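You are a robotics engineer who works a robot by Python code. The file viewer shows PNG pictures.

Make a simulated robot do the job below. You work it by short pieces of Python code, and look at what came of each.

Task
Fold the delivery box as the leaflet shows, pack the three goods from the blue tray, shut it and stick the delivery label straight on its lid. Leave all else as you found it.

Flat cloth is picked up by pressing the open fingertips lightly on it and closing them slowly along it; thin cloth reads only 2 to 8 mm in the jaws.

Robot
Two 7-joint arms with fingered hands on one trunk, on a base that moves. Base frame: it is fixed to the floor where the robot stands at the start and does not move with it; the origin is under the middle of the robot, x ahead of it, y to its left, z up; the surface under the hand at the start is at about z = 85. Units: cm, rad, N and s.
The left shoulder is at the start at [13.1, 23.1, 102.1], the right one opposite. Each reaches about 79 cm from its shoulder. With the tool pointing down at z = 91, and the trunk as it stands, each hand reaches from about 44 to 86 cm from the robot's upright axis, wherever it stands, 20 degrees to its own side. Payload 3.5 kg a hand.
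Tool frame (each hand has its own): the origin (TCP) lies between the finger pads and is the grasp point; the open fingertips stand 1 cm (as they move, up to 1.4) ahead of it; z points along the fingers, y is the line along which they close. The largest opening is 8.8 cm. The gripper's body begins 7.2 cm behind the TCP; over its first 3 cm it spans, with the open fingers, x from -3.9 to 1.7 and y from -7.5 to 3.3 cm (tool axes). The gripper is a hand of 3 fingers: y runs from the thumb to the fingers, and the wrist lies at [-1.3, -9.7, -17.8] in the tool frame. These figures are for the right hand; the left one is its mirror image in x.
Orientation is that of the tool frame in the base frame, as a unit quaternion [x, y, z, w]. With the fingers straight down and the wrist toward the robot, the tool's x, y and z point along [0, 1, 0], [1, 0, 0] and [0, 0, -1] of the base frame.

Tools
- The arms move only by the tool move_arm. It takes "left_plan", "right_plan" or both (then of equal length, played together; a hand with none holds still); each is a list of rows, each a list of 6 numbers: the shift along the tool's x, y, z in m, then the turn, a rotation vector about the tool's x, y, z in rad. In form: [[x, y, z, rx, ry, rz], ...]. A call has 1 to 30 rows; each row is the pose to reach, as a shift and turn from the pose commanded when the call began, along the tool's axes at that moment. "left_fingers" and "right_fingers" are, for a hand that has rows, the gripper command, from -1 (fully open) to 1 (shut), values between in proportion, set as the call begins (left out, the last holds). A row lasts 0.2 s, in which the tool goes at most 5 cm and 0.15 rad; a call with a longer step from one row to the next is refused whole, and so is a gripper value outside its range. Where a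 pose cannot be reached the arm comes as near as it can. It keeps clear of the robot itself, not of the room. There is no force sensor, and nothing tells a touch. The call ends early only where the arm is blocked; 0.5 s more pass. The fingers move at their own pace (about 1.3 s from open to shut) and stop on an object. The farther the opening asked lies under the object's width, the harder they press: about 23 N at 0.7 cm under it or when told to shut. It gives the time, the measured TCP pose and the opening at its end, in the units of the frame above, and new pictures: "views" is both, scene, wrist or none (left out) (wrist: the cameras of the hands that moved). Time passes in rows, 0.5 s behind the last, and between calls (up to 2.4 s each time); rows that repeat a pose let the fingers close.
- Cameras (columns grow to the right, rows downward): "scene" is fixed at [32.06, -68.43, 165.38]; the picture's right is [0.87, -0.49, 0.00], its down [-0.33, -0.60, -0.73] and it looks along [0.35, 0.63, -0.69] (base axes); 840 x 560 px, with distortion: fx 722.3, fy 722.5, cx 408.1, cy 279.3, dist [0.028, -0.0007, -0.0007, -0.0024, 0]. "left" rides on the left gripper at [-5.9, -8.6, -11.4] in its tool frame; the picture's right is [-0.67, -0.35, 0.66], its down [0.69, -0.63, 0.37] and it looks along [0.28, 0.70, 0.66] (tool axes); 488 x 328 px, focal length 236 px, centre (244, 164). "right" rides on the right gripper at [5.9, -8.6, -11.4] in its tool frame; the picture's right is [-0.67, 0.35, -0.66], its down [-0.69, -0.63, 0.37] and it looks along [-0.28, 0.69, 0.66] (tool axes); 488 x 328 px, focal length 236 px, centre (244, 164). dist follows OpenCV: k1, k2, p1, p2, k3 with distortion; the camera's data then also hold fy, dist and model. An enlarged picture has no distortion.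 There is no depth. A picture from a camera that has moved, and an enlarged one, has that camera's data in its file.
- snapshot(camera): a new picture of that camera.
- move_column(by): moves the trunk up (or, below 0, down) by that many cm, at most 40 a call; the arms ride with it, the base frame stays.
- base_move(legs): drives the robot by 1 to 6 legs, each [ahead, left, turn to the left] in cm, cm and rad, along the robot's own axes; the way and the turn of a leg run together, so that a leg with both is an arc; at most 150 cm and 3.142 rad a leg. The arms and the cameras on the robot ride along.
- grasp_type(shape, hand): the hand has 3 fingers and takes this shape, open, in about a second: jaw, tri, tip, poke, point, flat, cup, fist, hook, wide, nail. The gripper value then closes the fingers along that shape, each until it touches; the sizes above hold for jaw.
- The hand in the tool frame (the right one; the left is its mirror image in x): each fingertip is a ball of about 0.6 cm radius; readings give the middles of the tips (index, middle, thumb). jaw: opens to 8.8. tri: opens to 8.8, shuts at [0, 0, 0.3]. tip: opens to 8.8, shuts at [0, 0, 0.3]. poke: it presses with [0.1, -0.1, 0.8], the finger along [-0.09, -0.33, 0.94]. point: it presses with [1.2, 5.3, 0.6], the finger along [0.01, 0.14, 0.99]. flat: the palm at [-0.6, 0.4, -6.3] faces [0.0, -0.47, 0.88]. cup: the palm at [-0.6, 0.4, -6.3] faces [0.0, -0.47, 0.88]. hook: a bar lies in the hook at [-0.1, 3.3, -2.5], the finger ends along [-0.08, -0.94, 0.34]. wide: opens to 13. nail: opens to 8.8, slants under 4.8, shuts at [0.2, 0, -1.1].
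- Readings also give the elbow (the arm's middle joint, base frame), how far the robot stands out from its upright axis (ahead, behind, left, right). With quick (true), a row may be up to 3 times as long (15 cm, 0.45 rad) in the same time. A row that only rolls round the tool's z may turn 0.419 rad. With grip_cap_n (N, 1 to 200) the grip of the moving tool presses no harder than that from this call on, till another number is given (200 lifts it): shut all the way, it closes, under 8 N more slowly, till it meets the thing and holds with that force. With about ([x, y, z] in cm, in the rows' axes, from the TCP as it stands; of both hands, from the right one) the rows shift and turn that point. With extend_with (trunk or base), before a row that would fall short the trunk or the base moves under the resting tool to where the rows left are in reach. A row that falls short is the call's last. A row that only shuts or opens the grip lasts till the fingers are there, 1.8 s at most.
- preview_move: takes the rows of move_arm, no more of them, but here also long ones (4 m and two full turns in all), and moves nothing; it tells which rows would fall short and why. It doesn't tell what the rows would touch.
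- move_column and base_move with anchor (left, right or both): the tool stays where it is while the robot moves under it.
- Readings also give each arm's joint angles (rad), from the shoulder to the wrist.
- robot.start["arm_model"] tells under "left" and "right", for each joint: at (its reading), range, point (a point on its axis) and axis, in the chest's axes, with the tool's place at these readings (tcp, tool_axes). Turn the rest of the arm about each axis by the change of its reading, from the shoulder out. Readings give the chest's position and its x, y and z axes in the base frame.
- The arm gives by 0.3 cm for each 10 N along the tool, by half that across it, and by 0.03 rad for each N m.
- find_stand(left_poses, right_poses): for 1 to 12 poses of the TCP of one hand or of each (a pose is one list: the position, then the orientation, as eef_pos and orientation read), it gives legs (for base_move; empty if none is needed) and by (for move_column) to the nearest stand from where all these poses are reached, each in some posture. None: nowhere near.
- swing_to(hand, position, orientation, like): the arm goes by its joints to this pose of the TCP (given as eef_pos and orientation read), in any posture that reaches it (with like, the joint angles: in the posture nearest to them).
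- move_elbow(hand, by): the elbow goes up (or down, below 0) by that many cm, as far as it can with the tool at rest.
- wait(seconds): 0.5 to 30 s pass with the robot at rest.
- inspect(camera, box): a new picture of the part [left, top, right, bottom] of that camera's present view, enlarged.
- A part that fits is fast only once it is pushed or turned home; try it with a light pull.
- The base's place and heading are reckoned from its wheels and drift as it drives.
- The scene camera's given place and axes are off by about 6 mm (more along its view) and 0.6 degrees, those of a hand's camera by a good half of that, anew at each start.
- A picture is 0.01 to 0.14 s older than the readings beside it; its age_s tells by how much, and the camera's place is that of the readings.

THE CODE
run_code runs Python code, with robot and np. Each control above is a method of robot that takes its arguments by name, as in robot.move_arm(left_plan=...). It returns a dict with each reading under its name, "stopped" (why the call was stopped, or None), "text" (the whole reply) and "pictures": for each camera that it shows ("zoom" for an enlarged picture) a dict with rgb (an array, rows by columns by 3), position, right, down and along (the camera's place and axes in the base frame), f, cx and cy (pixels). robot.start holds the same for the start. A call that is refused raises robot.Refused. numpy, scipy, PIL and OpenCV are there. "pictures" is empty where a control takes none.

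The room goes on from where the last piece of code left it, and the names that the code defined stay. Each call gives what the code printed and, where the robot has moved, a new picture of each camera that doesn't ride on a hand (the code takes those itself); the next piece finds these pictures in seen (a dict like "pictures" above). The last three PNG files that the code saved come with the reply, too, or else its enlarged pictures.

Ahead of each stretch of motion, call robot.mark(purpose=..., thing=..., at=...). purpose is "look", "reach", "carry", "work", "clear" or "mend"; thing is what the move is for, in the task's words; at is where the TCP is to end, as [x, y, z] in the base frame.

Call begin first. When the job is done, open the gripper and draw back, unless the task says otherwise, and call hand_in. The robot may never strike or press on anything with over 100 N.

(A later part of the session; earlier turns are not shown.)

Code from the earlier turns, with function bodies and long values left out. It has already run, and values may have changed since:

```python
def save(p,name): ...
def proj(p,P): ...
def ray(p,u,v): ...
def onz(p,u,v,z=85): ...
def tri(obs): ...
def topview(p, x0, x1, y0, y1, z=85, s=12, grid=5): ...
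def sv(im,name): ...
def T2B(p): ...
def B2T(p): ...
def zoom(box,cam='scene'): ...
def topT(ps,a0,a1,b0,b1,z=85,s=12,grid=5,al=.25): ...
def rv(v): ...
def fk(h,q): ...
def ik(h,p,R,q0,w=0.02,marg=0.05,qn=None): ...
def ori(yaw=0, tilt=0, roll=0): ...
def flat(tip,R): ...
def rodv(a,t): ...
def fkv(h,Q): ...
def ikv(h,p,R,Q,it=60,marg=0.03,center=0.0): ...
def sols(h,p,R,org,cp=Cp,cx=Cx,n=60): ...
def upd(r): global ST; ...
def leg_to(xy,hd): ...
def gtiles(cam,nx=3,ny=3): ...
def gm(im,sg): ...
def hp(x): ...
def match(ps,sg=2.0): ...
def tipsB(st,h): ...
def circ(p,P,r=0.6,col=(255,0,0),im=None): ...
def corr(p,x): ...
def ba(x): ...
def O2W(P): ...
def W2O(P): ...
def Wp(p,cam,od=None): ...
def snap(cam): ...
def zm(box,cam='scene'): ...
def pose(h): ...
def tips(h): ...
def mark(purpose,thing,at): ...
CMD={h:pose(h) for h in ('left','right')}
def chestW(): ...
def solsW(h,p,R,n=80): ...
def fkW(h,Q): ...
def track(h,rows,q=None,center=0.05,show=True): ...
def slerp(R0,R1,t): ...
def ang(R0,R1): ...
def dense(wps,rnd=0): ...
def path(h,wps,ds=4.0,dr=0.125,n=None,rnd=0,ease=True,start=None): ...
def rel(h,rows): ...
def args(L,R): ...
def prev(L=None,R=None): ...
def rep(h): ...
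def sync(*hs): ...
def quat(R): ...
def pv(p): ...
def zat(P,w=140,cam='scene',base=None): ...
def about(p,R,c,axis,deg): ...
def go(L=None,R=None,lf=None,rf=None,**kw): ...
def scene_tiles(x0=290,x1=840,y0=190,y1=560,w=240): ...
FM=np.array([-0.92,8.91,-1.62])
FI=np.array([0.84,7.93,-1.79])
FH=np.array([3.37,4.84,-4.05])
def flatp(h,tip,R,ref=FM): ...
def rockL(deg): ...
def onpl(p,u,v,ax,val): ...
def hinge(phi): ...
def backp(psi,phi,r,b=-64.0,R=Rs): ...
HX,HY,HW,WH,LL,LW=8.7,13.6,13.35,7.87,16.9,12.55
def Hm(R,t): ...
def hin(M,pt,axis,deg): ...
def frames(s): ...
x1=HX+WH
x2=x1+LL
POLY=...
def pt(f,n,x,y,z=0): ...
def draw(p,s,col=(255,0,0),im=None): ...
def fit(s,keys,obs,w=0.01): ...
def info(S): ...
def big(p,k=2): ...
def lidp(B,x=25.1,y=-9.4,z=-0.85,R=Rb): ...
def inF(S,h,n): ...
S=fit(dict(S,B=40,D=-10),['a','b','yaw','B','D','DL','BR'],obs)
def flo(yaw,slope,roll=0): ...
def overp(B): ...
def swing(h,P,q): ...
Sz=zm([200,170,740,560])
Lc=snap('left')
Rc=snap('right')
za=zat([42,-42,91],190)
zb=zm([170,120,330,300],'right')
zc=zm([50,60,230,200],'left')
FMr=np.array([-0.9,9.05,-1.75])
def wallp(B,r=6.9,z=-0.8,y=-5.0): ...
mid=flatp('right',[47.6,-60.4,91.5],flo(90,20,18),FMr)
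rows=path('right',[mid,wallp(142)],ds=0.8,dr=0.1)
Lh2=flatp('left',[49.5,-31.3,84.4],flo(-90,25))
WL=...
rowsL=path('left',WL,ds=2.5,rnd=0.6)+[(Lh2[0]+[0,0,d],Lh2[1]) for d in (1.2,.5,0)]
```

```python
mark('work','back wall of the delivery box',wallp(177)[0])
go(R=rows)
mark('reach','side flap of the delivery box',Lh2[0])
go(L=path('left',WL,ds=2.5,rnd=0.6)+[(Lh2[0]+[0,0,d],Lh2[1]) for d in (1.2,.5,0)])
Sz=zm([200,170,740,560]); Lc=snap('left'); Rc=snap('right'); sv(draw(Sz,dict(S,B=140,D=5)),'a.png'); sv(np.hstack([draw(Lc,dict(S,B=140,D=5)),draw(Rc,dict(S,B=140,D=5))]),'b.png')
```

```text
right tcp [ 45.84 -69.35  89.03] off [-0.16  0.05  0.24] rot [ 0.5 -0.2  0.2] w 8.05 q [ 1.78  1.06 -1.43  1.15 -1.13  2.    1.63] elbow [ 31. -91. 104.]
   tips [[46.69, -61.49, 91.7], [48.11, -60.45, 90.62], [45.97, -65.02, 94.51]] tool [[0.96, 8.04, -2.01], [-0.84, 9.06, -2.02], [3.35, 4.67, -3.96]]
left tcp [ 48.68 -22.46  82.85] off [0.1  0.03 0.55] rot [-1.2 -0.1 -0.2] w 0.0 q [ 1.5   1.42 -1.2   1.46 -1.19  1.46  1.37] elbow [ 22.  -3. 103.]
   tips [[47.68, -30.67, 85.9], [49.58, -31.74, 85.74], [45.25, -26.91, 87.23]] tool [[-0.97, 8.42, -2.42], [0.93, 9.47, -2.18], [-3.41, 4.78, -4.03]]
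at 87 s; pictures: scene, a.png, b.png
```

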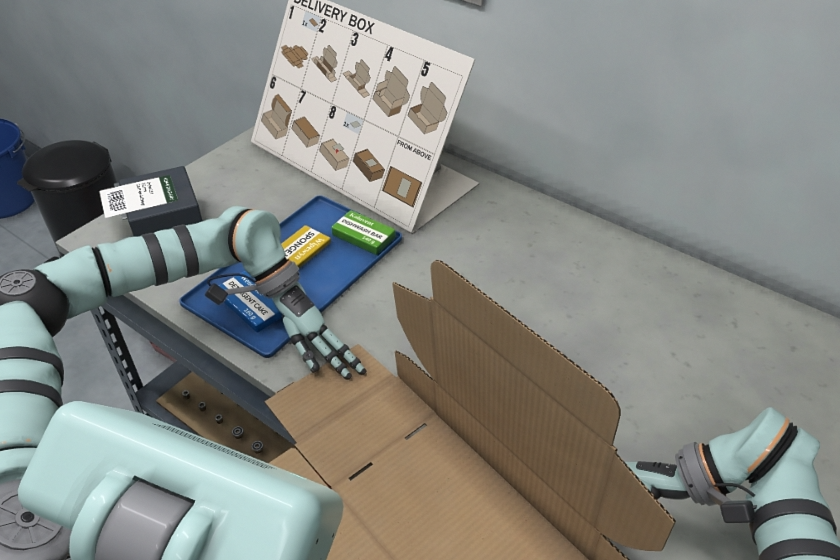

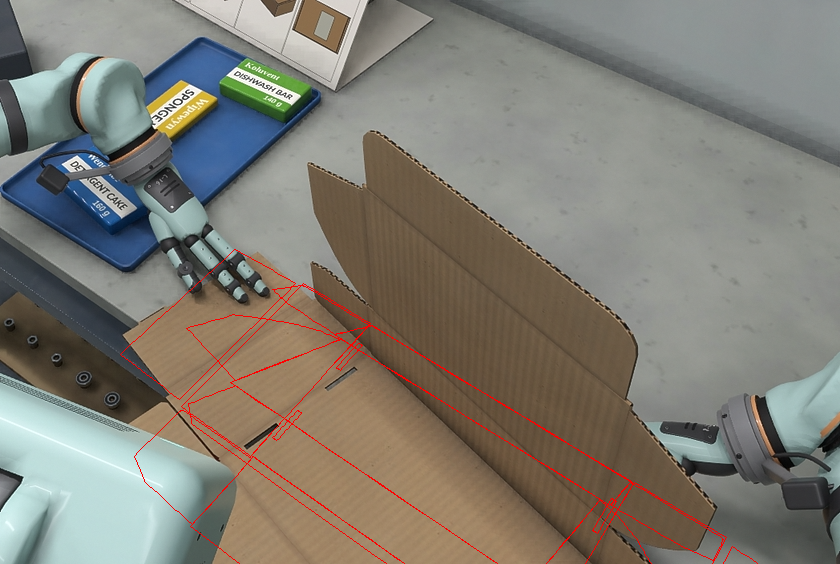

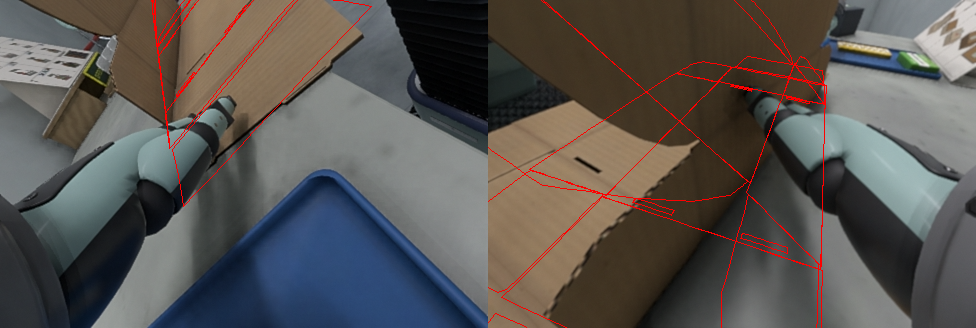

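```python
r=upd(robot.wait(seconds=1)); rep('left'); rep('right')
Sz=zm([230,200,770,560]); Lc=snap('left'); Rc=snap('right'); save(Sz,'a.png'); sv(big(Lc),'b.png'); sv(big(Rc),'c.png')
```

```text
left tcp [ 48.72 -22.55  82.88] off [ 0.14 -0.06  0.58] rot [-1.5 -0.1 -0.2] w 8.05 q [ 1.5   1.42 -1.2   1.46 -1.19  1.46  1.37] elbow [ 22.  -3. 103.]
   tips [[47.65, -30.54, 85.74], [49.57, -31.56, 85.51], [45.29, -26.98, 87.27]] tool [[-1.04, 8.2, -2.21], [0.88, 9.19, -1.9], [-3.41, 4.78, -4.03]]
right tcp [ 45.8  -69.48  88.95] off [-0.2  -0.09  0.16] rot [-0.1  0.1 -0.1] w 8.05 q [ 1.78  1.06 -1.43  1.16 -1.14  2.    1.64] elbow [ 31. -91. 104.]
   tips [[46.71, -61.56, 91.65], [47.9, -60.72, 90.12], [46.08, -64.96, 94.38]] tool [[1.03, 8.08, -2.11], [-0.87, 8.89, -1.65], [3.27, 4.81, -4.02]]
at 88 s; pictures: scene, a.png, b.png, c.png
```

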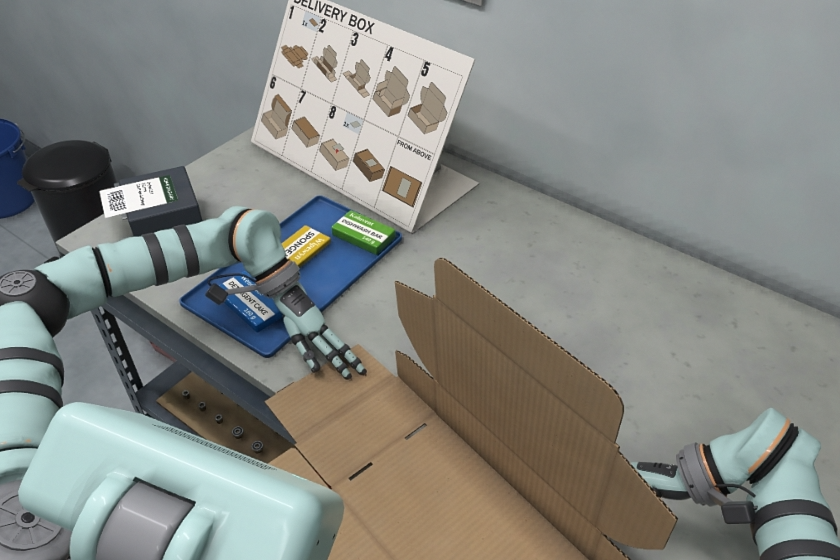

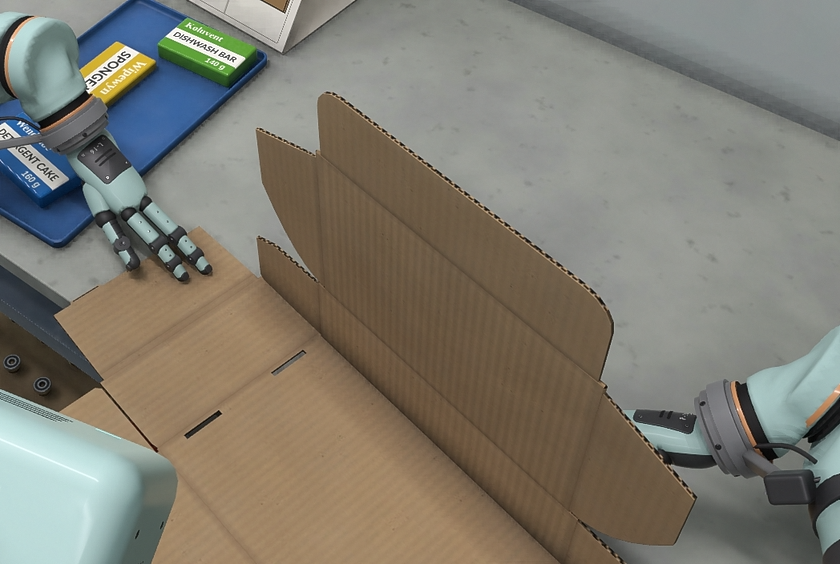

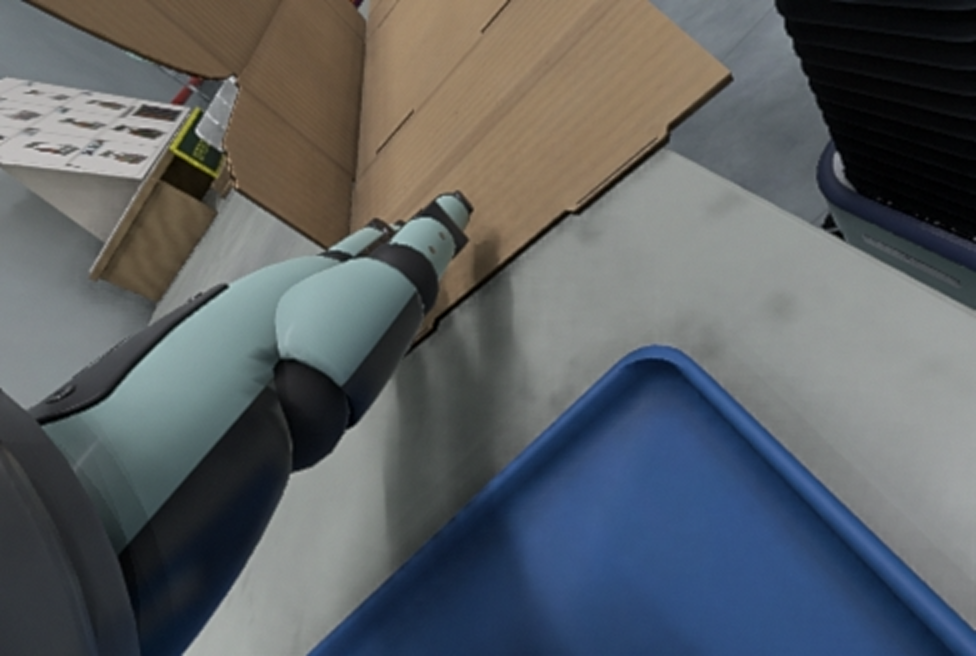

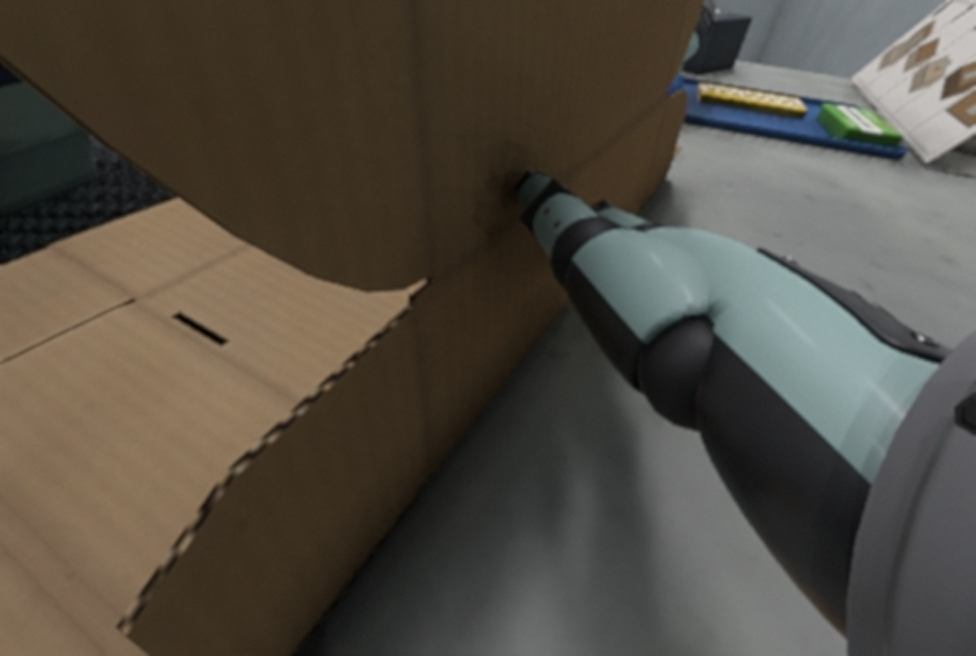

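```python
obs=[(Sz,'base',6.3,12.97,304,352),(Sz,'base',2.85,12.97,273,375),(Sz,'base',-2.85,12.97,220,412),(Sz,'base',-6.3,12.97,186,437),(Sz,'base',-HX,HW,157,451),(Sz,'IL',-8.05,30,55,315),(Sz,'IL',8.05,30,200,227),
(Sz,'D',x1,LW,321,284),(Sz,'D',x1,-LW,570,511),(Sz,'D',x2,LW,317,153),(Sz,'D',x2,-LW,606,388),(Sz,'DR',30.3,-19.55,694,499),(Sz,'DL',30.3,19.55,257,130),(Sz,'BL',14.8,21.5,257,238),
(Lc,'IL',-8.05,30,730/2,76/2),(Lc,'D',x1,LW,236/2,76/2),(Lc,'base',2.85,12.97,412/2,111/2),(Rc,'D',x1,-LW,427/2,281/2),(Rc,'base',-6.3,-12.97,176/2,316/2),(Rc,'base',-2.85,-12.97,226/2,342/2),(Rc,'base',-HX,-HW,134/2,299/2),(Rc,'base',HX,-HW,428/2,476/2)]
S=fit(dict(S,a=39,b=-58,yaw=-18,B=90,D=5),['a','b','z','yaw','pitch','roll','B','D','SL'],obs); info(S)
def area_c(pl):
    P=np.array(pl,float); x,y=P.T; x2_,y2_=np.roll(x,-1),np.roll(y,-1); c=x*y2_-x2_*y; A=c.sum()/2; return abs(A),np.array([((x+x2_)*c).sum(),((y+y2_)*c).sum()])/(6*A)
def com(S):
    f=frames(S); m=0; c=0
    for n,pl in POLY.items(): A,q=area_c(pl); m+=A; c=c+A*pt(f,n,*q)
    return c/m
print('com',com(S),com(dict(S,B=65)))
sv(draw(Sz,S),'a.png'); sv(np.hstack([draw(Lc,S),draw(Rc,S)]),'b.png')
```

```text
{'a': 39.19, 'b': -55.1, 'z': 85.25, 'yaw': -12.45, 'pitch': -0.2, 'roll': 0.03, 'B': 95.87, 'D': -0.17, 'SL': -0.36} res mm [0.5 1.  0.3 0.5 1.1 1.7 0.7 4.6 0.9 2.2 0.9 1.5 2.2 1.6 1.  1.1 0.8 1.2 1.2 1.7 0.5 0.9]
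corner (-8.7, 13.6) [ 33.627 -39.944  85.288]
corner (-8.7, -13.6) [ 27.762 -66.504  85.275]
corner (8.7, 13.6) [ 50.618 -43.696  85.228]
corner (8.7, -13.6) [ 44.752 -70.256  85.215]
left in base [[2.96, 25.8, 0.48], [5.06, 25.22, 0.26], [-0.12, 28.77, 2.01]]
right in base [[8.71, -4.69, 6.43], [9.7, -3.61, 4.9], [8.83, -8.14, 9.16]]
right in B [[15.09, -4.69, -0.67], [13.47, -3.61, -1.5], [17.8, -8.14, -1.06]]
com [ 40.751 -55.448  91.796] [ 44.125 -56.193  91.196]
at 88 s; pictures: a.png, b.png
```

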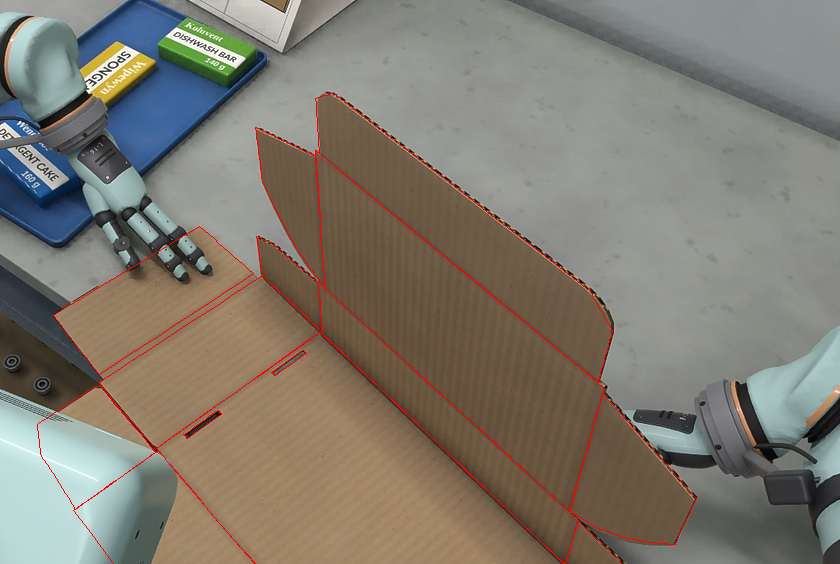

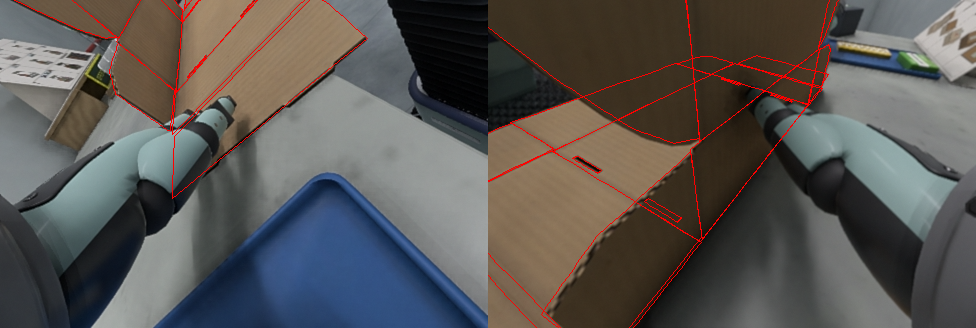

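```python
e=(CMD['right'][0]+[5.5,-1.5,0],flo(86,22,25))
mark('mend','delivery box blank',e[0])
go(R=path('right',[e],ds=1.2,dr=0.06))
Sz=zm([230,200,770,560]); Lc=snap('left'); Rc=snap('right'); sv(draw(Sz,S),'a.png'); sv(big(Lc),'b.png'); sv(big(Rc),'c.png')
```

```text
right tcp [ 51.61 -70.71  88.86] off [0.11 0.19 0.07] rot [ 0.   0.3 -0.1] w 8.05 q [ 1.79  1.05 -1.38  1.04 -1.16  1.85  1.58] elbow [ 31. -91. 104.]
   tips [[52.49, -62.94, 91.98], [54.11, -62.2, 90.83], [50.8, -66.42, 94.44]] tool [[1.03, 8.08, -2.11], [-0.87, 8.89, -1.65], [3.39, 4.68, -4.09]]
at 90 s; pictures: scene, a.png, b.png, c.png
```

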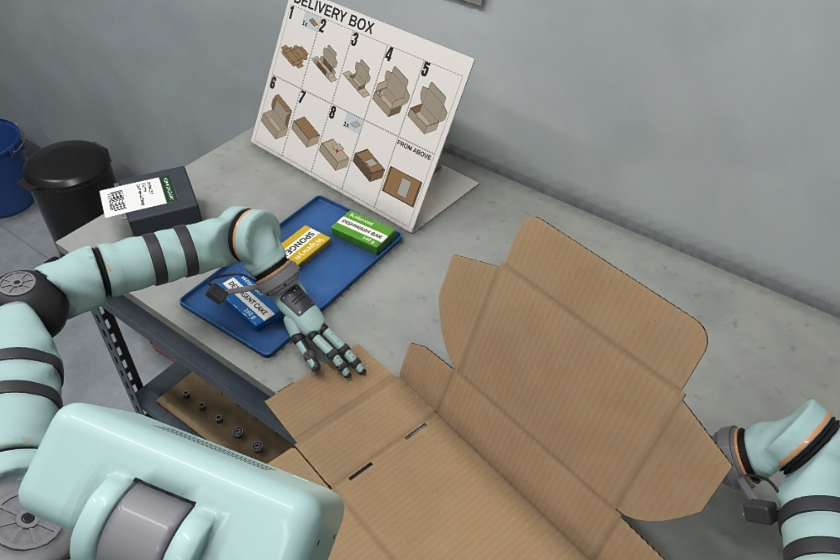

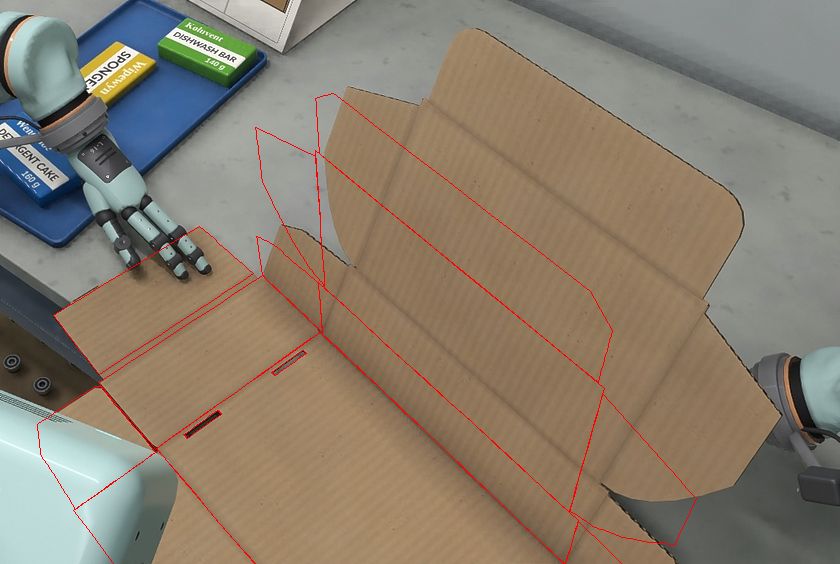

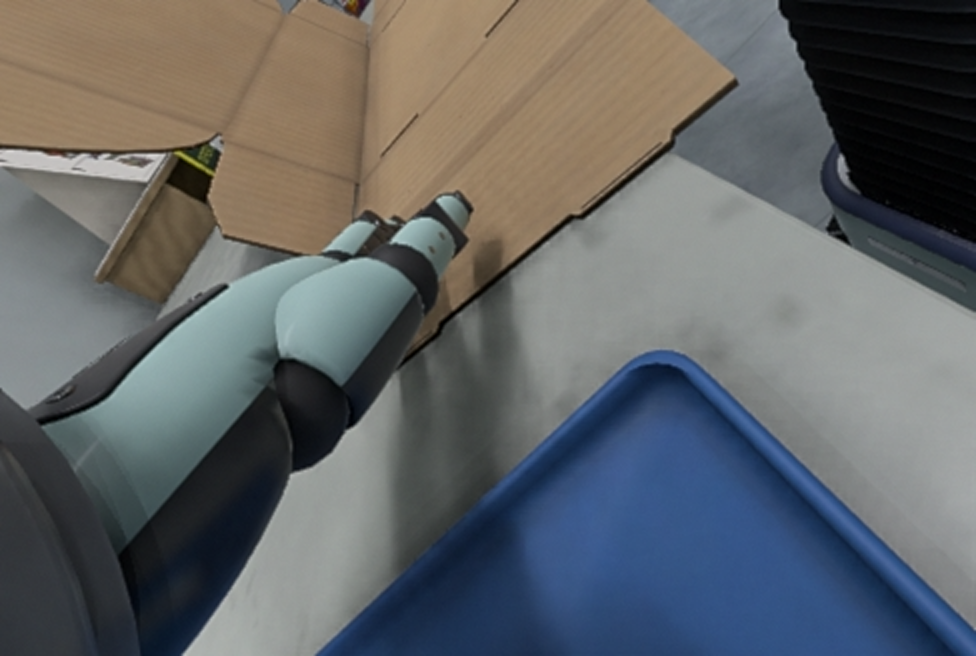

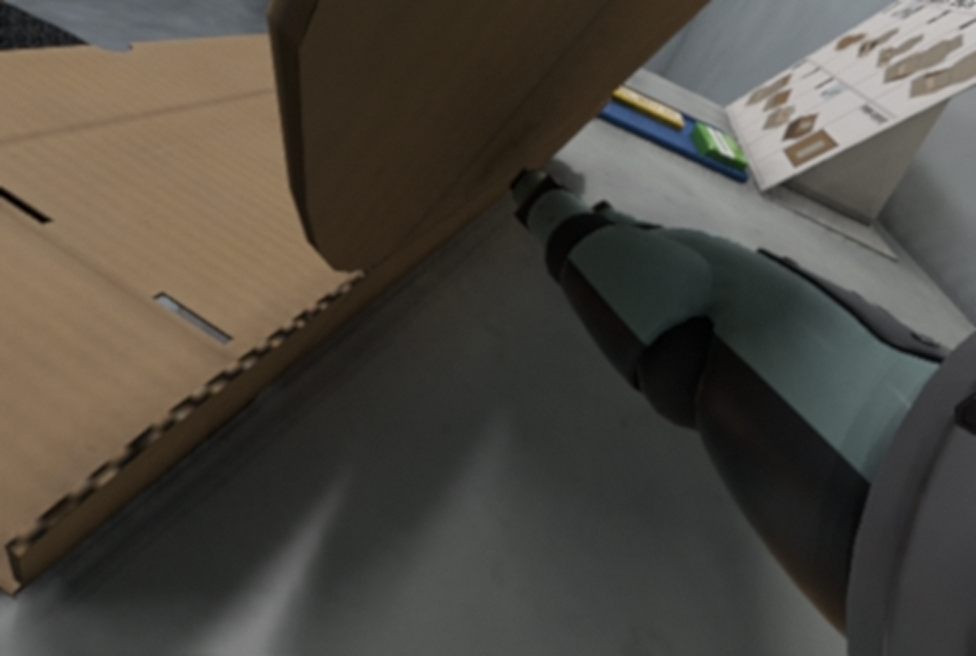

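```python
obs=[(Sz,'base',6.3,12.97,304,352),(Sz,'base',-6.3,12.97,186,437),(Sz,'IL',-8.05,30,55,315),(Sz,'IL',8.05,30,200,227),
(Sz,'D',x1,LW,356,267),(Sz,'D',x1,-LW,603,486),(Sz,'D',x2,LW,425,99),(Sz,'D',x2,-LW,710,305),(Sz,'DR',30.3,-19.55,781,415),(Sz,'DL',30.3,19.55,347,87),(Sz,'BL',14.8,21.5,281,226),
(Lc,'IL',-8.05,30,736/2,81/2),(Lc,'D',x1,LW,222/2,134/2),(Rc,'D',x1,-LW,362/2,271/2),(Rc,'base',2.85,-12.97,157/2,296/2),(Rc,'base',6.3,-12.97,229/2,340/2)]
S=fit(dict(S,B=66,D=0,z=85.17,pitch=0,roll=0,SL=0),['a','b','yaw','B','D'],obs); print(inF(S,'right','D'),inF(S,'right','B'),com(S))
save(zm([235,70,305,130],'right'),'a.png')
```

```text
{'a': 39.11, 'b': -55.11, 'yaw': -12.62, 'B': 69.81, 'D': 0.12} res mm [0.9 0.6 1.6 0.7 3.1 2.2 0.9 0.9 2.2 1.3 1.3 0.9 0.9 7.  1.2 2.1]
[[17.17 -4.71 -3.35]
 [16.58 -3.64 -5.07]
 [19.18 -8.48 -1.66]] [[17.18 -4.71 -3.34]
 [16.59 -3.64 -5.07]
 [19.18 -8.48 -1.65]] [ 43.512 -56.1    91.357]
at 90 s; pictures: a.png
```

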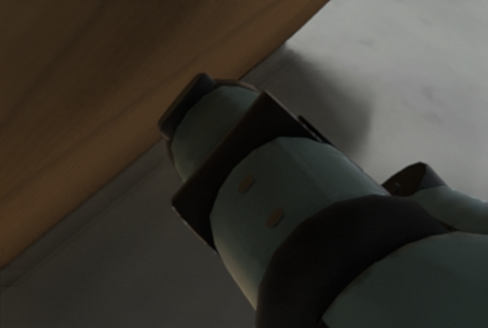

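```python
f=frames(S); print(pt(f,'IR',-8.3,-22.3),pt(f,'IR',-8.05,-30),pt(f,'FR',-9.25,-21.5),pt(f,'BR',14.8,-21.5),pt(f,'DR',23.9,-19.55),pt(f,'DR',30.3,-19.55))
Rpeg=flo(92,38)
W=[flatp('right',[54.5,-81,91.5],flo(80,20,5)),flatp('right',[40,-82,91.5],flo(85,25)),flatp('right',[23.6,-77.5,90],Rpeg),flatp('right',[23.1,-76.9,83.7],Rpeg)]
rows=path('right',W,rnd=2,ds=4); t=track('right',rows,show=3)
pin=np.array([48.6,-31,0]); c0=np.array([24.5,-76.9,83.7])
arc=[flatp('right',pin+rv([0,0,np.radians(d)])@(c0-pin),flo(92,38)) for d in np.linspace(0,12.8,9)]
print([np.round(p+R@FM,1).tolist() for p,R in arc]); t=track('right',arc,q=t[-1][0],show=4); prev(R=rows)
```

```text
[ 26.143 -75.063  85.17 ] [ 24.705 -82.631  85.17 ] [ 25.391 -74.075  85.17 ] [ 44.961 -78.456  90.895] [ 48.438 -77.236  99.442] [ 50.58  -77.716 105.453]
0 [ 1.77  1.09 -1.38  1.03 -1.17  1.85  1.52] err 0.00 elbow [ 30. -92. 104.] wrist [ 58. -85. 104.]
3 [ 1.69  1.33 -1.35  1.05 -1.18  1.8   1.3 ] err 0.00 elbow [ 25. -97. 105.] wrist [ 54. -97. 105.]
6 [ 1.57  1.67 -1.28  1.43 -1.1   1.64  1.25] err 0.00 elbow [  16. -102.  107.] wrist [  45. -102.  106.]
9 [ 1.5   2.04 -1.25  1.93 -1.06  1.49  1.3 ] err 0.00 elbow [   6. -104.  111.] wrist [ 34. -99. 108.]
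12 [ 1.5   2.35 -1.24  2.38 -1.11  1.4   1.38] err 0.00 elbow [  -2. -101.  114.] wrist [ 25. -93. 108.]
14 [ 1.43  2.3  -1.36  2.44 -1.16  1.18  1.44] err 0.00 elbow [  -1. -102.  114.] wrist [ 24. -92. 103.]
[[24.5, -76.9, 83.7], [25.8, -77.6, 83.7], [27.1, -78.2, 83.7], [28.4, -78.8, 83.7], [29.8, -79.3, 83.7], [31.1, -79.8, 83.7], [32.5, -80.3, 83.7], [33.9, -80.7, 83.7], [35.3, -81.1, 83.7]]
0 [ 1.42  2.25 -1.34  2.4  -1.17  1.19  1.46] err 0.00 elbow [   1. -102.  113.] wrist [ 25. -92. 103.]
4 [ 1.39  2.1  -1.28  2.18 -1.19  1.28  1.4 ] err 0.00 elbow [   5. -103.  112.] wrist [ 31. -95. 103.]
8 [ 1.37  1.93 -1.22  1.95 -1.25  1.4   1.34] err 0.00 elbow [   9. -104.  110.] wrist [ 36. -97. 103.]
every row is in reach
right fingertips at the last pose, as now bent (base frame): [[50.0, -62.7, 84.3], [51.4, -61.3, 83.8], [49.1, -66.5, 86.8]]
at 90 s; pictures: scene
```

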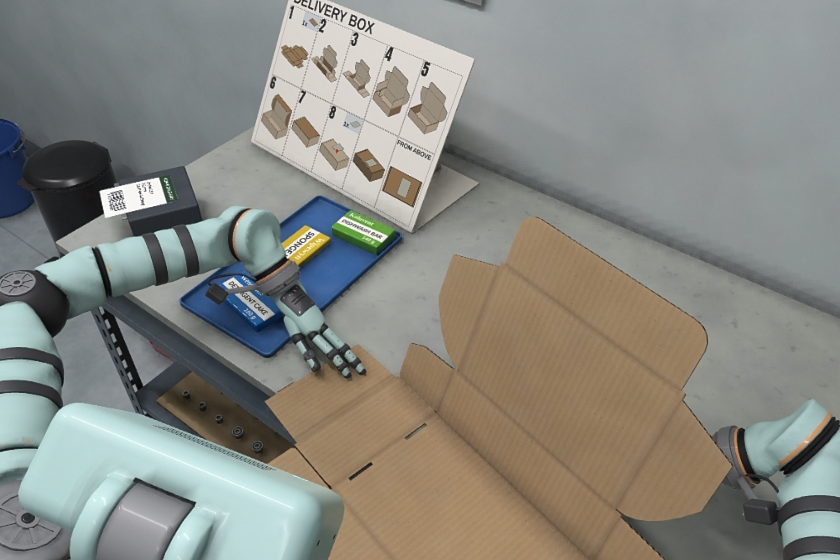

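```python
mark('mend','delivery box blank',arc[-1][0])
go(R=rows)
sh=np.array([0.8,1.5,0]); n=len(arc)
rR=[(p+sh*i/(n-1),R) for i,(p,R) in enumerate(arc)]; rL=[(Lh2[0]+sh*i/(n-1),Lh2[1]) for i in range(n)]
go(L=rL,R=rR)
sv(topT(scene_tiles(260),22,92,-90,-15,z=85.17,s=13),'a.png'); Lc=snap('left'); Rc=snap('right'); Sz=zm([230,200,770,560]); save(Sz,'b.png'); sv(np.hstack([Lc['rgb'],Rc['rgb']]),'c.png')
```

```text
right tcp [ 22.31 -86.02  83.81] off [-0.18 -0.03  0.17] rot [ 0.  -0.1 -0.1] w 8.05 q [ 1.52  2.33 -1.42  2.45 -1.18  1.23  1.43] elbow [  -2. -102.  113.]
   tips [[21.0, -77.73, 84.5], [22.88, -76.95, 83.91], [18.74, -80.82, 87.03]] tool [[1.03, 8.08, -2.11], [-0.87, 8.89, -1.65], [3.39, 4.68, -4.09]]
left tcp [ 49.35 -21.32  83.05] off [-0.03 -0.33  0.75] rot [-2.1 -0.4 -0.4] w 0.0 q [ 1.5   1.41 -1.2   1.39 -1.18  1.52  1.3 ] elbow [ 22.  -4. 103.]
   tips [[48.28, -29.17, 85.94], [50.2, -30.17, 85.57], [45.89, -25.69, 87.48]] tool [[-1.0, 8.09, -2.17], [0.92, 9.04, -1.7], [-3.41, 4.78, -4.03]]
right tcp [ 35.52 -88.63  83.67] off [0.05 0.05 0.03] rot [ 0.1 -0.2  0. ] w 8.05 q [ 1.48  1.91 -1.29  1.97 -1.27  1.4   1.41] elbow [  10. -104.  109.]
   tips [[34.19, -80.35, 84.37], [36.08, -79.53, 83.81], [31.93, -83.44, 86.89]] tool [[1.03, 8.08, -2.11], [-0.89, 8.92, -1.68], [3.39, 4.68, -4.09]]
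at 97 s; pictures: scene, a.png, b.png, c.png
```

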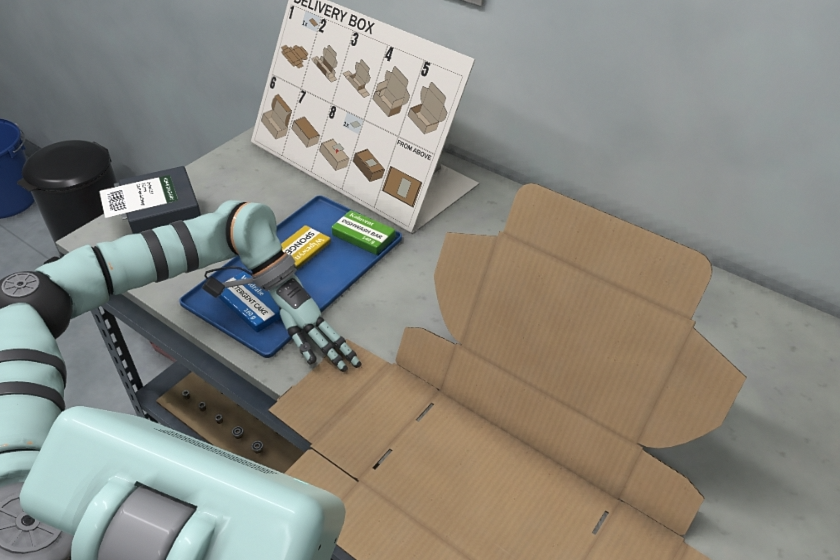

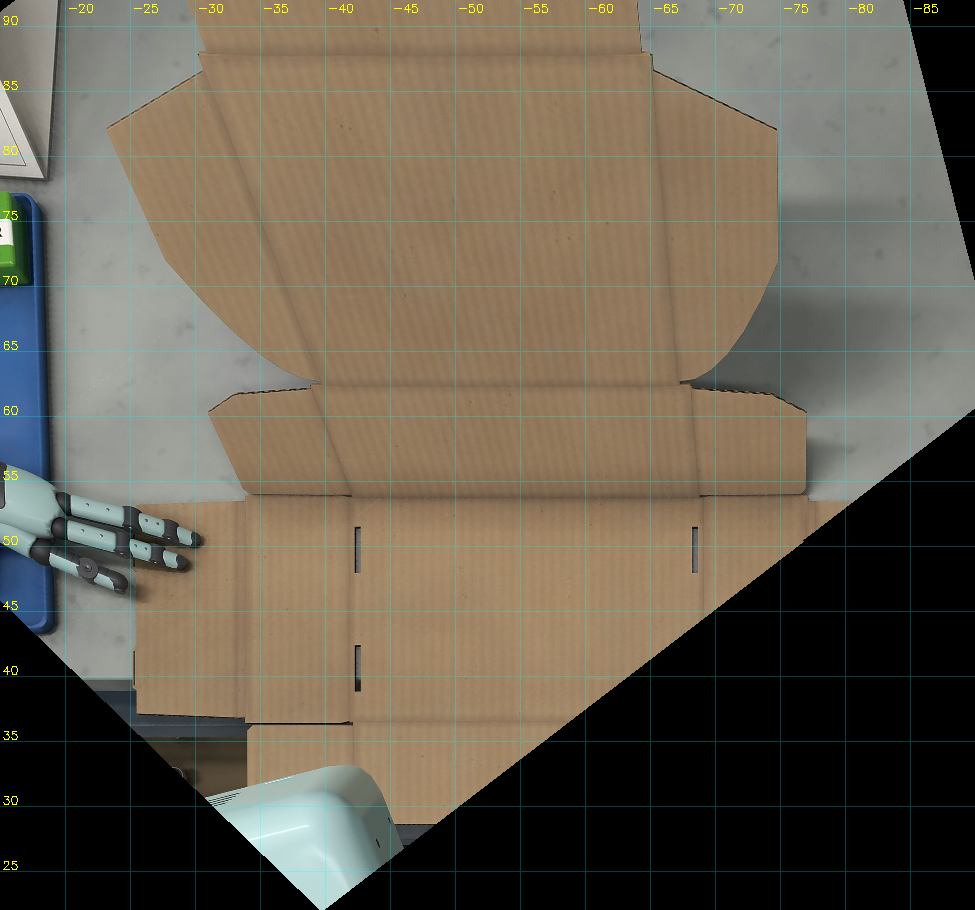

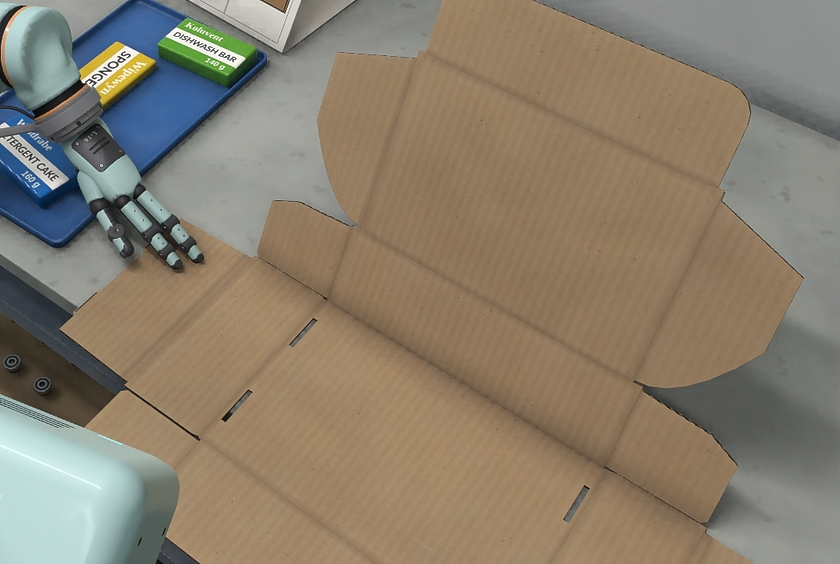

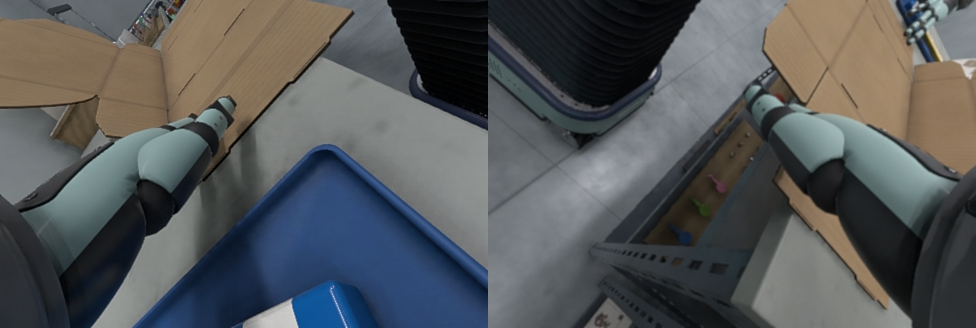

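```python
obs=[(Sz,'base',6.3,12.97,315,319),(Sz,'base',-6.3,12.97,224,420),(Sz,'base',6.3,-12.97,587,487),(Sz,'IL',-8.05,30,60,328),(Sz,'base',-HX,HW,199,439),
(Sz,'D',x1,LW,360,226),(Sz,'D',x1,-LW,635,381),(Sz,'D',x2,LW,421,52),(Sz,'D',x2,-LW,725,191),(Sz,'DR',30.3,-19.55,803,279),(Sz,'DL',30.3,19.55,338,53),(Sz,'BL',14.8,21.5,274,201),(Sz,'BR',14.8,-21.5,738,465),(Lc,'D',x1,LW,97,96)]
S=fit(dict(S,a=45.1,b=-55.45,yaw=0,B=55,D=0),['a','b','yaw','B','D'],obs)
za=zm([660,240,780,400]); r=upd(robot.wait(seconds=4)); zb=zm([660,240,780,400])
sv(np.hstack([za['rgb'][:,150:700],zb['rgb'][:,150:700]]),'a.png')
```

```text
{'a': 45.15, 'b': -55.48, 'yaw': -0.14, 'B': 65.14, 'D': 1.26} res mm [0.6 0.3 0.3 0.7 1.5 2.4 1.3 2.1 0.5 1.6 1.8 2.  0.9 1.5]
at 101 s; pictures: scene, a.png
```

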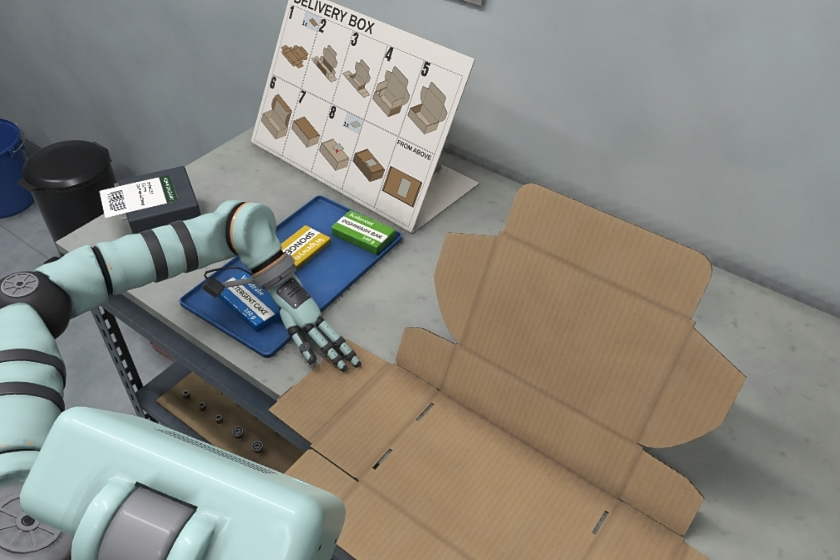

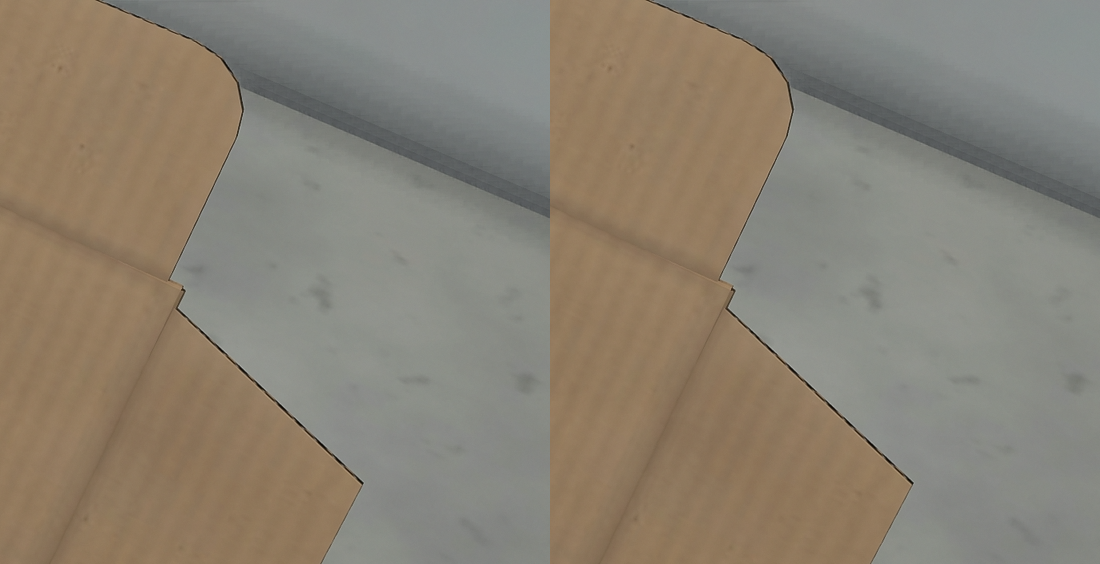

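```python
def BW(x,y,z=0): return pt(frames(S),'base',x,y,z)
TIP3=np.array([[0.95,8.05,-2.0],[-0.9,8.95,-1.68],[3.38,4.8,-4.05]])
def touch(h,M,R,ref,xy,clear=0.78,use=(0,1,2)):
    # hand with tip `ref` over panel point xy, nearest tip `clear` behind the panel's inner face
    m=np.array([1 if h=='right' else -1,1,1]); T=(TIP3*m)@R.T; n=M[:3,2]
    p=(M@np.array([xy[0],xy[1],0,1.]))[:3]-T[ref]
    d=max((p+T[i]-M[:3,3])@n for i in use); return p-n*(d+clear),R
sched=np.array([(55,13,85,3),(65,14,89,3),(80,15.5,90,3),(95,16,90,5),(110,16,90,10),(125,15,90,15),(145,13,90,18),(160,11.5,90,20),(178,10.8,90,20)])
def overp(B):
    r,yw,sl=[np.interp(B,sched[:,0],sched[:,i]) for i in (1,2,3)]
    return touch('right',frames(dict(S,B=B,D=0))['B'],flo(yw+S['yaw'],sl),2,(HX+r,-9.4))
Lh3=flatp('left',BW(0.6,17.3,-1.15),flo(-90,27))
rowsL=path('left',[flatp('left',[49.8,-30.5,87],flo(-90,25)),flatp('left',BW(0.6,17.0,1.9),Lh3[1]),flatp('left',BW(0.6,17.3,.8),Lh3[1])],ds=2.2,rnd=.8)+[(Lh3[0]+[0,0,d],Lh3[1]) for d in (1.2,.5,0)]
e=overp(58); tipe=e[0]+e[1]@FM; print(tipe)
WR=[flatp('right',[35.3,-80.5,89.5],flo(90,33)),flatp('right',[52,-81,94],flo(78,14)),flatp('right',[tipe[0]-1,-78.3,tipe[2]],flo(72,4)),e]
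rowsR=path('right',WR,rnd=2,ds=3.5); t=track('right',rowsR+[overp(b) for b in range(60,175,12)],show=3); prev(L=rowsL,R=rowsR)
```

```text
[ 66.153 -60.473  95.579]
0 [ 1.49  1.93 -1.27  1.94 -1.23  1.45  1.37] err 0.00 elbow [   9. -104.  109.] wrist [ 36. -96. 105.]
3 [ 1.52  1.78 -1.22  1.6  -1.07  1.55  1.3 ] err 0.00 elbow [  13. -103.  108.] wrist [  42. -100.  106.]
6 [ 1.55  1.48 -1.2   1.15 -1.    1.61  1.25] err 0.00 elbow [  21. -101.  105.] wrist [  50. -102.  105.]
9 [ 1.69  1.06 -1.24  0.47 -1.05  1.81  1.07] err 0.00 elbow [ 30. -92. 102.] wrist [  58. -101.  103.]
12 [ 1.79  0.77 -1.28  0.2  -1.1   1.93  0.96] err 0.10 elbow [ 34. -84. 102.] wrist [ 62. -92. 103.]
15 [ 1.86  0.6  -1.34  0.1  -1.04  1.93  0.94] err 1.60 elbow [ 35. -78. 102.] wrist [ 63. -84. 103.]
18 [ 1.83  0.93 -1.29  0.76 -0.97  1.68  1.25] err 0.00 elbow [ 32. -88. 105.] wrist [ 61. -84. 107.]
21 [ 1.79  1.29 -1.28  1.47 -1.    1.35  1.63] err 0.00 elbow [ 26. -96. 106.] wrist [ 51. -82. 108.]
24 [ 1.69  1.35 -1.33  1.68 -1.07  1.18  1.73] err 0.00 elbow [ 25. -98. 105.] wrist [ 48. -81. 103.]
25 [ 1.66  1.34 -1.34  1.69 -1.08  1.14  1.73] err 0.00 elbow [ 25. -98. 104.] wrist [ 48. -81. 101.]
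right hand would fall short: row 14, 15, 16 (row 14: the arm is stretched; short by 1.2 cm and 0.017 rad; the last pose is in reach with the trunk moved by -5.0 cm; with extend_with the robot looks for a place from which the rows are in reach)
left fingertips at the last pose, as now bent (base frame): [[55.4, -16.8, 84.5], [57.4, -16.8, 84.0], [51.8, -14.5, 86.3]]
right fingertips at the last pose, as now bent (base frame): [[83.3, -31.0, 95.7], [84.8, -29.4, 95.7], [82.3, -35.4, 96.0]]
at 101 s; pictures: scene
```

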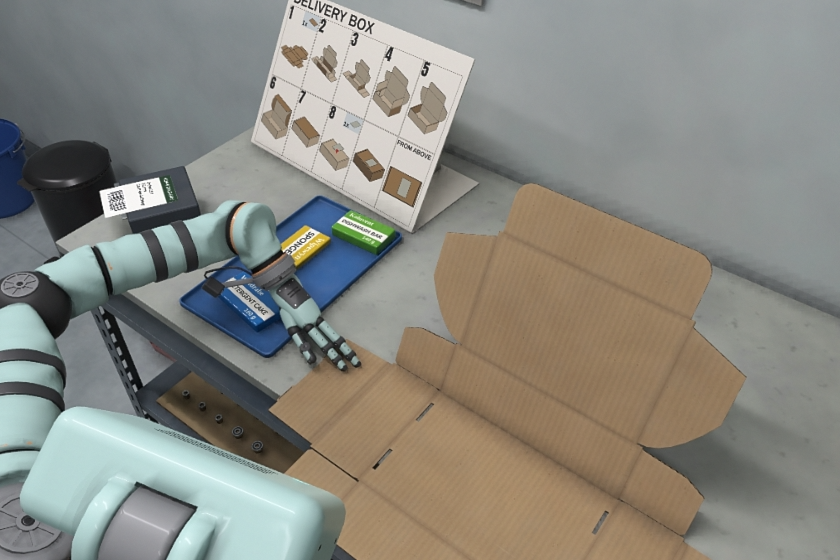

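```python
sched=np.array([(60,10.7,83,3),(70,12.5,88,3),(82,15,90,3),(95,16,90,5),(110,16,90,10),(125,15,90,15),(145,13,90,18),(160,11.5,90,20),(178,10.8,90,20)])
e=overp(60); tipe=e[0]+e[1]@FM; print(tipe)
WR=[flatp('right',[35.3,-80.5,89.5],flo(90,33)),flatp('right',[52,-81.5,93],flo(78,14)),flatp('right',[tipe[0]+.3,-79,tipe[2]],flo(74,4)),e]
rowsR=path('right',WR,rnd=1.6,ds=3.5); t=track('right',rowsR+[overp(b) for b in range(60,100,5)],show=False); print(max(x[1] for x in t),min(x[0][3] for x in t))
txt=robot.preview_move(**args(rowsL,rowsR))['text']; print(txt)
if 'every row' in txt:
    mark('reach','back wall of the delivery box',e[0])
    go(L=rowsL,R=rowsR)
    mark('work','back wall of the delivery box',overp(171)[0])
    go(R=[overp(b) for b in (64,70,77,85,93,101,109,117,124)]); rep('left')
    Sz=zm([230,200,770,560]); sv(draw(Sz,dict(S,B=121,D=5)),'a.png')
```

```text
[ 64.71  -60.733  93.589]
0.4698378960969568 0.10460199461174483
right hand would fall short: row 10 (row 10: the arm is stretched; short by 0.3 cm and 0.0 rad; another posture of the arm reaches the last pose; with extend_with the robot looks for a place from which the rows are in reach)
left fingertips at the last pose, as now bent (base frame): [[55.4, -16.8, 84.5], [57.4, -16.8, 84.0], [51.8, -14.5, 86.3]]
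right fingertips at the last pose, as now bent (base frame): [[82.0, -31.7, 93.7], [83.6, -30.2, 93.7], [80.7, -36.1, 94.0]]
at 101 s; pictures: scene
```

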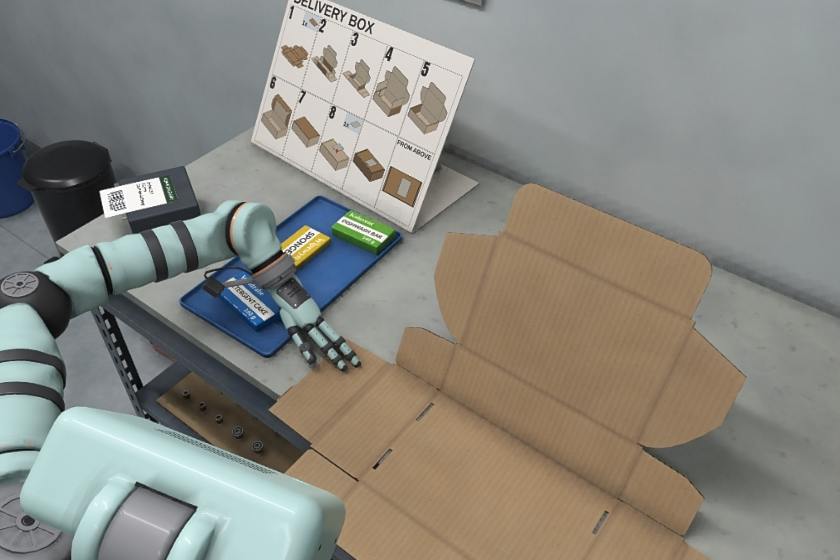

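```python
sched[0]=(60,10.3,82,3); e=overp(60); tipe=e[0]+e[1]@FM
WR=[flatp('right',[35.3,-80.5,89.5],flo(90,33)),flatp('right',[52,-81.5,93],flo(76,14)),flatp('right',[tipe[0]-.4,-78,tipe[2]],flo(70,4)),flatp('right',[tipe[0]+.2,-70,tipe[2]],flo(74,3)),e]
rowsR=path('right',WR,rnd=1.6,ds=3.5); t=track('right',rowsR+[overp(b) for b in range(60,100,5)],show=False); print(max(x[1] for x in t),min(x[0][3] for x in t))
txt=robot.preview_move(**args(rowsL,rowsR))['text']; print(txt)
if 'every row' in txt:
    mark('reach','back wall of the delivery box',e[0])
    go(L=rowsL,R=rowsR)
    mark('work','back wall of the delivery box',overp(171)[0])
    go(R=[overp(b) for b in (64,70,77,85,93,101,109,117,124)]); rep('left')
    Sz=zm([230,200,770,560]); sv(draw(Sz,dict(S,B=121,D=5)),'a.png')
```

```text
2.2859527267996733e-09 0.48745158871037786
every row is in reach
left fingertips at the last pose, as now bent (base frame): [[55.4, -16.8, 84.5], [57.4, -16.8, 84.0], [51.8, -14.5, 86.3]]
right fingertips at the last pose, as now bent (base frame): [[81.9, -31.8, 93.3], [83.5, -30.4, 93.4], [80.6, -36.2, 93.6]]
left tcp [ 44.94 -29.46  82.96] off [ 0.07 -0.16  0.73] rot [-2.3 -0.1  0.1] w 0.0 q [ 1.49  1.43 -1.16  1.77 -1.24  1.25  1.71] elbow [ 22.  -3. 103.]
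   tips [[43.97, -37.54, 85.68], [45.9, -38.65, 85.6], [41.53, -33.99, 87.26]] tool [[-0.98, 8.23, -2.24], [0.95, 9.33, -2.09], [-3.41, 4.78, -4.03]]
right tcp [ 62.97 -67.78  88.02] off [0.35 0.21 0.02] rot [-0.1  0.2 -0.1] w 8.05 q [ 1.71  0.9  -1.27  0.74 -0.9   1.47  1.3 ] elbow [ 33. -88. 101.]
   tips [[62.9, -61.27, 93.34], [64.94, -60.61, 93.3], [59.89, -64.62, 93.73]] tool [[1.03, 8.08, -2.11], [-0.89, 8.92, -1.68], [3.53, 4.84, -4.03]]
right tcp [ 49.54 -68.64  93.34] off [ 0.12 -0.02  0.3 ] rot [0.1 0.1 0.1] w 8.05 q [ 1.83  1.33 -1.35  1.54 -0.97  1.31  1.65] elbow [ 26. -97. 108.]
   tips [[48.52, -61.27, 97.28], [50.44, -60.36, 97.05], [46.0, -64.98, 98.15]] tool [[1.03, 8.08, -2.11], [-0.89, 8.92, -1.68], [3.55, 4.68, -3.82]]
left tcp [ 44.96 -29.76  83.04] off [ 0.09 -0.46  0.81] rot [-3.1 -0.1  0.2] w 0.0 q [ 1.49  1.43 -1.16  1.76 -1.23  1.24  1.71] elbow [ 22.  -3. 103.]
   tips [[44.01, -37.69, 85.51], [45.89, -38.66, 85.43], [41.56, -34.24, 87.41]] tool [[-0.97, 8.09, -1.88], [0.91, 9.06, -1.73], [-3.41, 4.78, -4.03]]
at 107 s; pictures: scene, a.png
```

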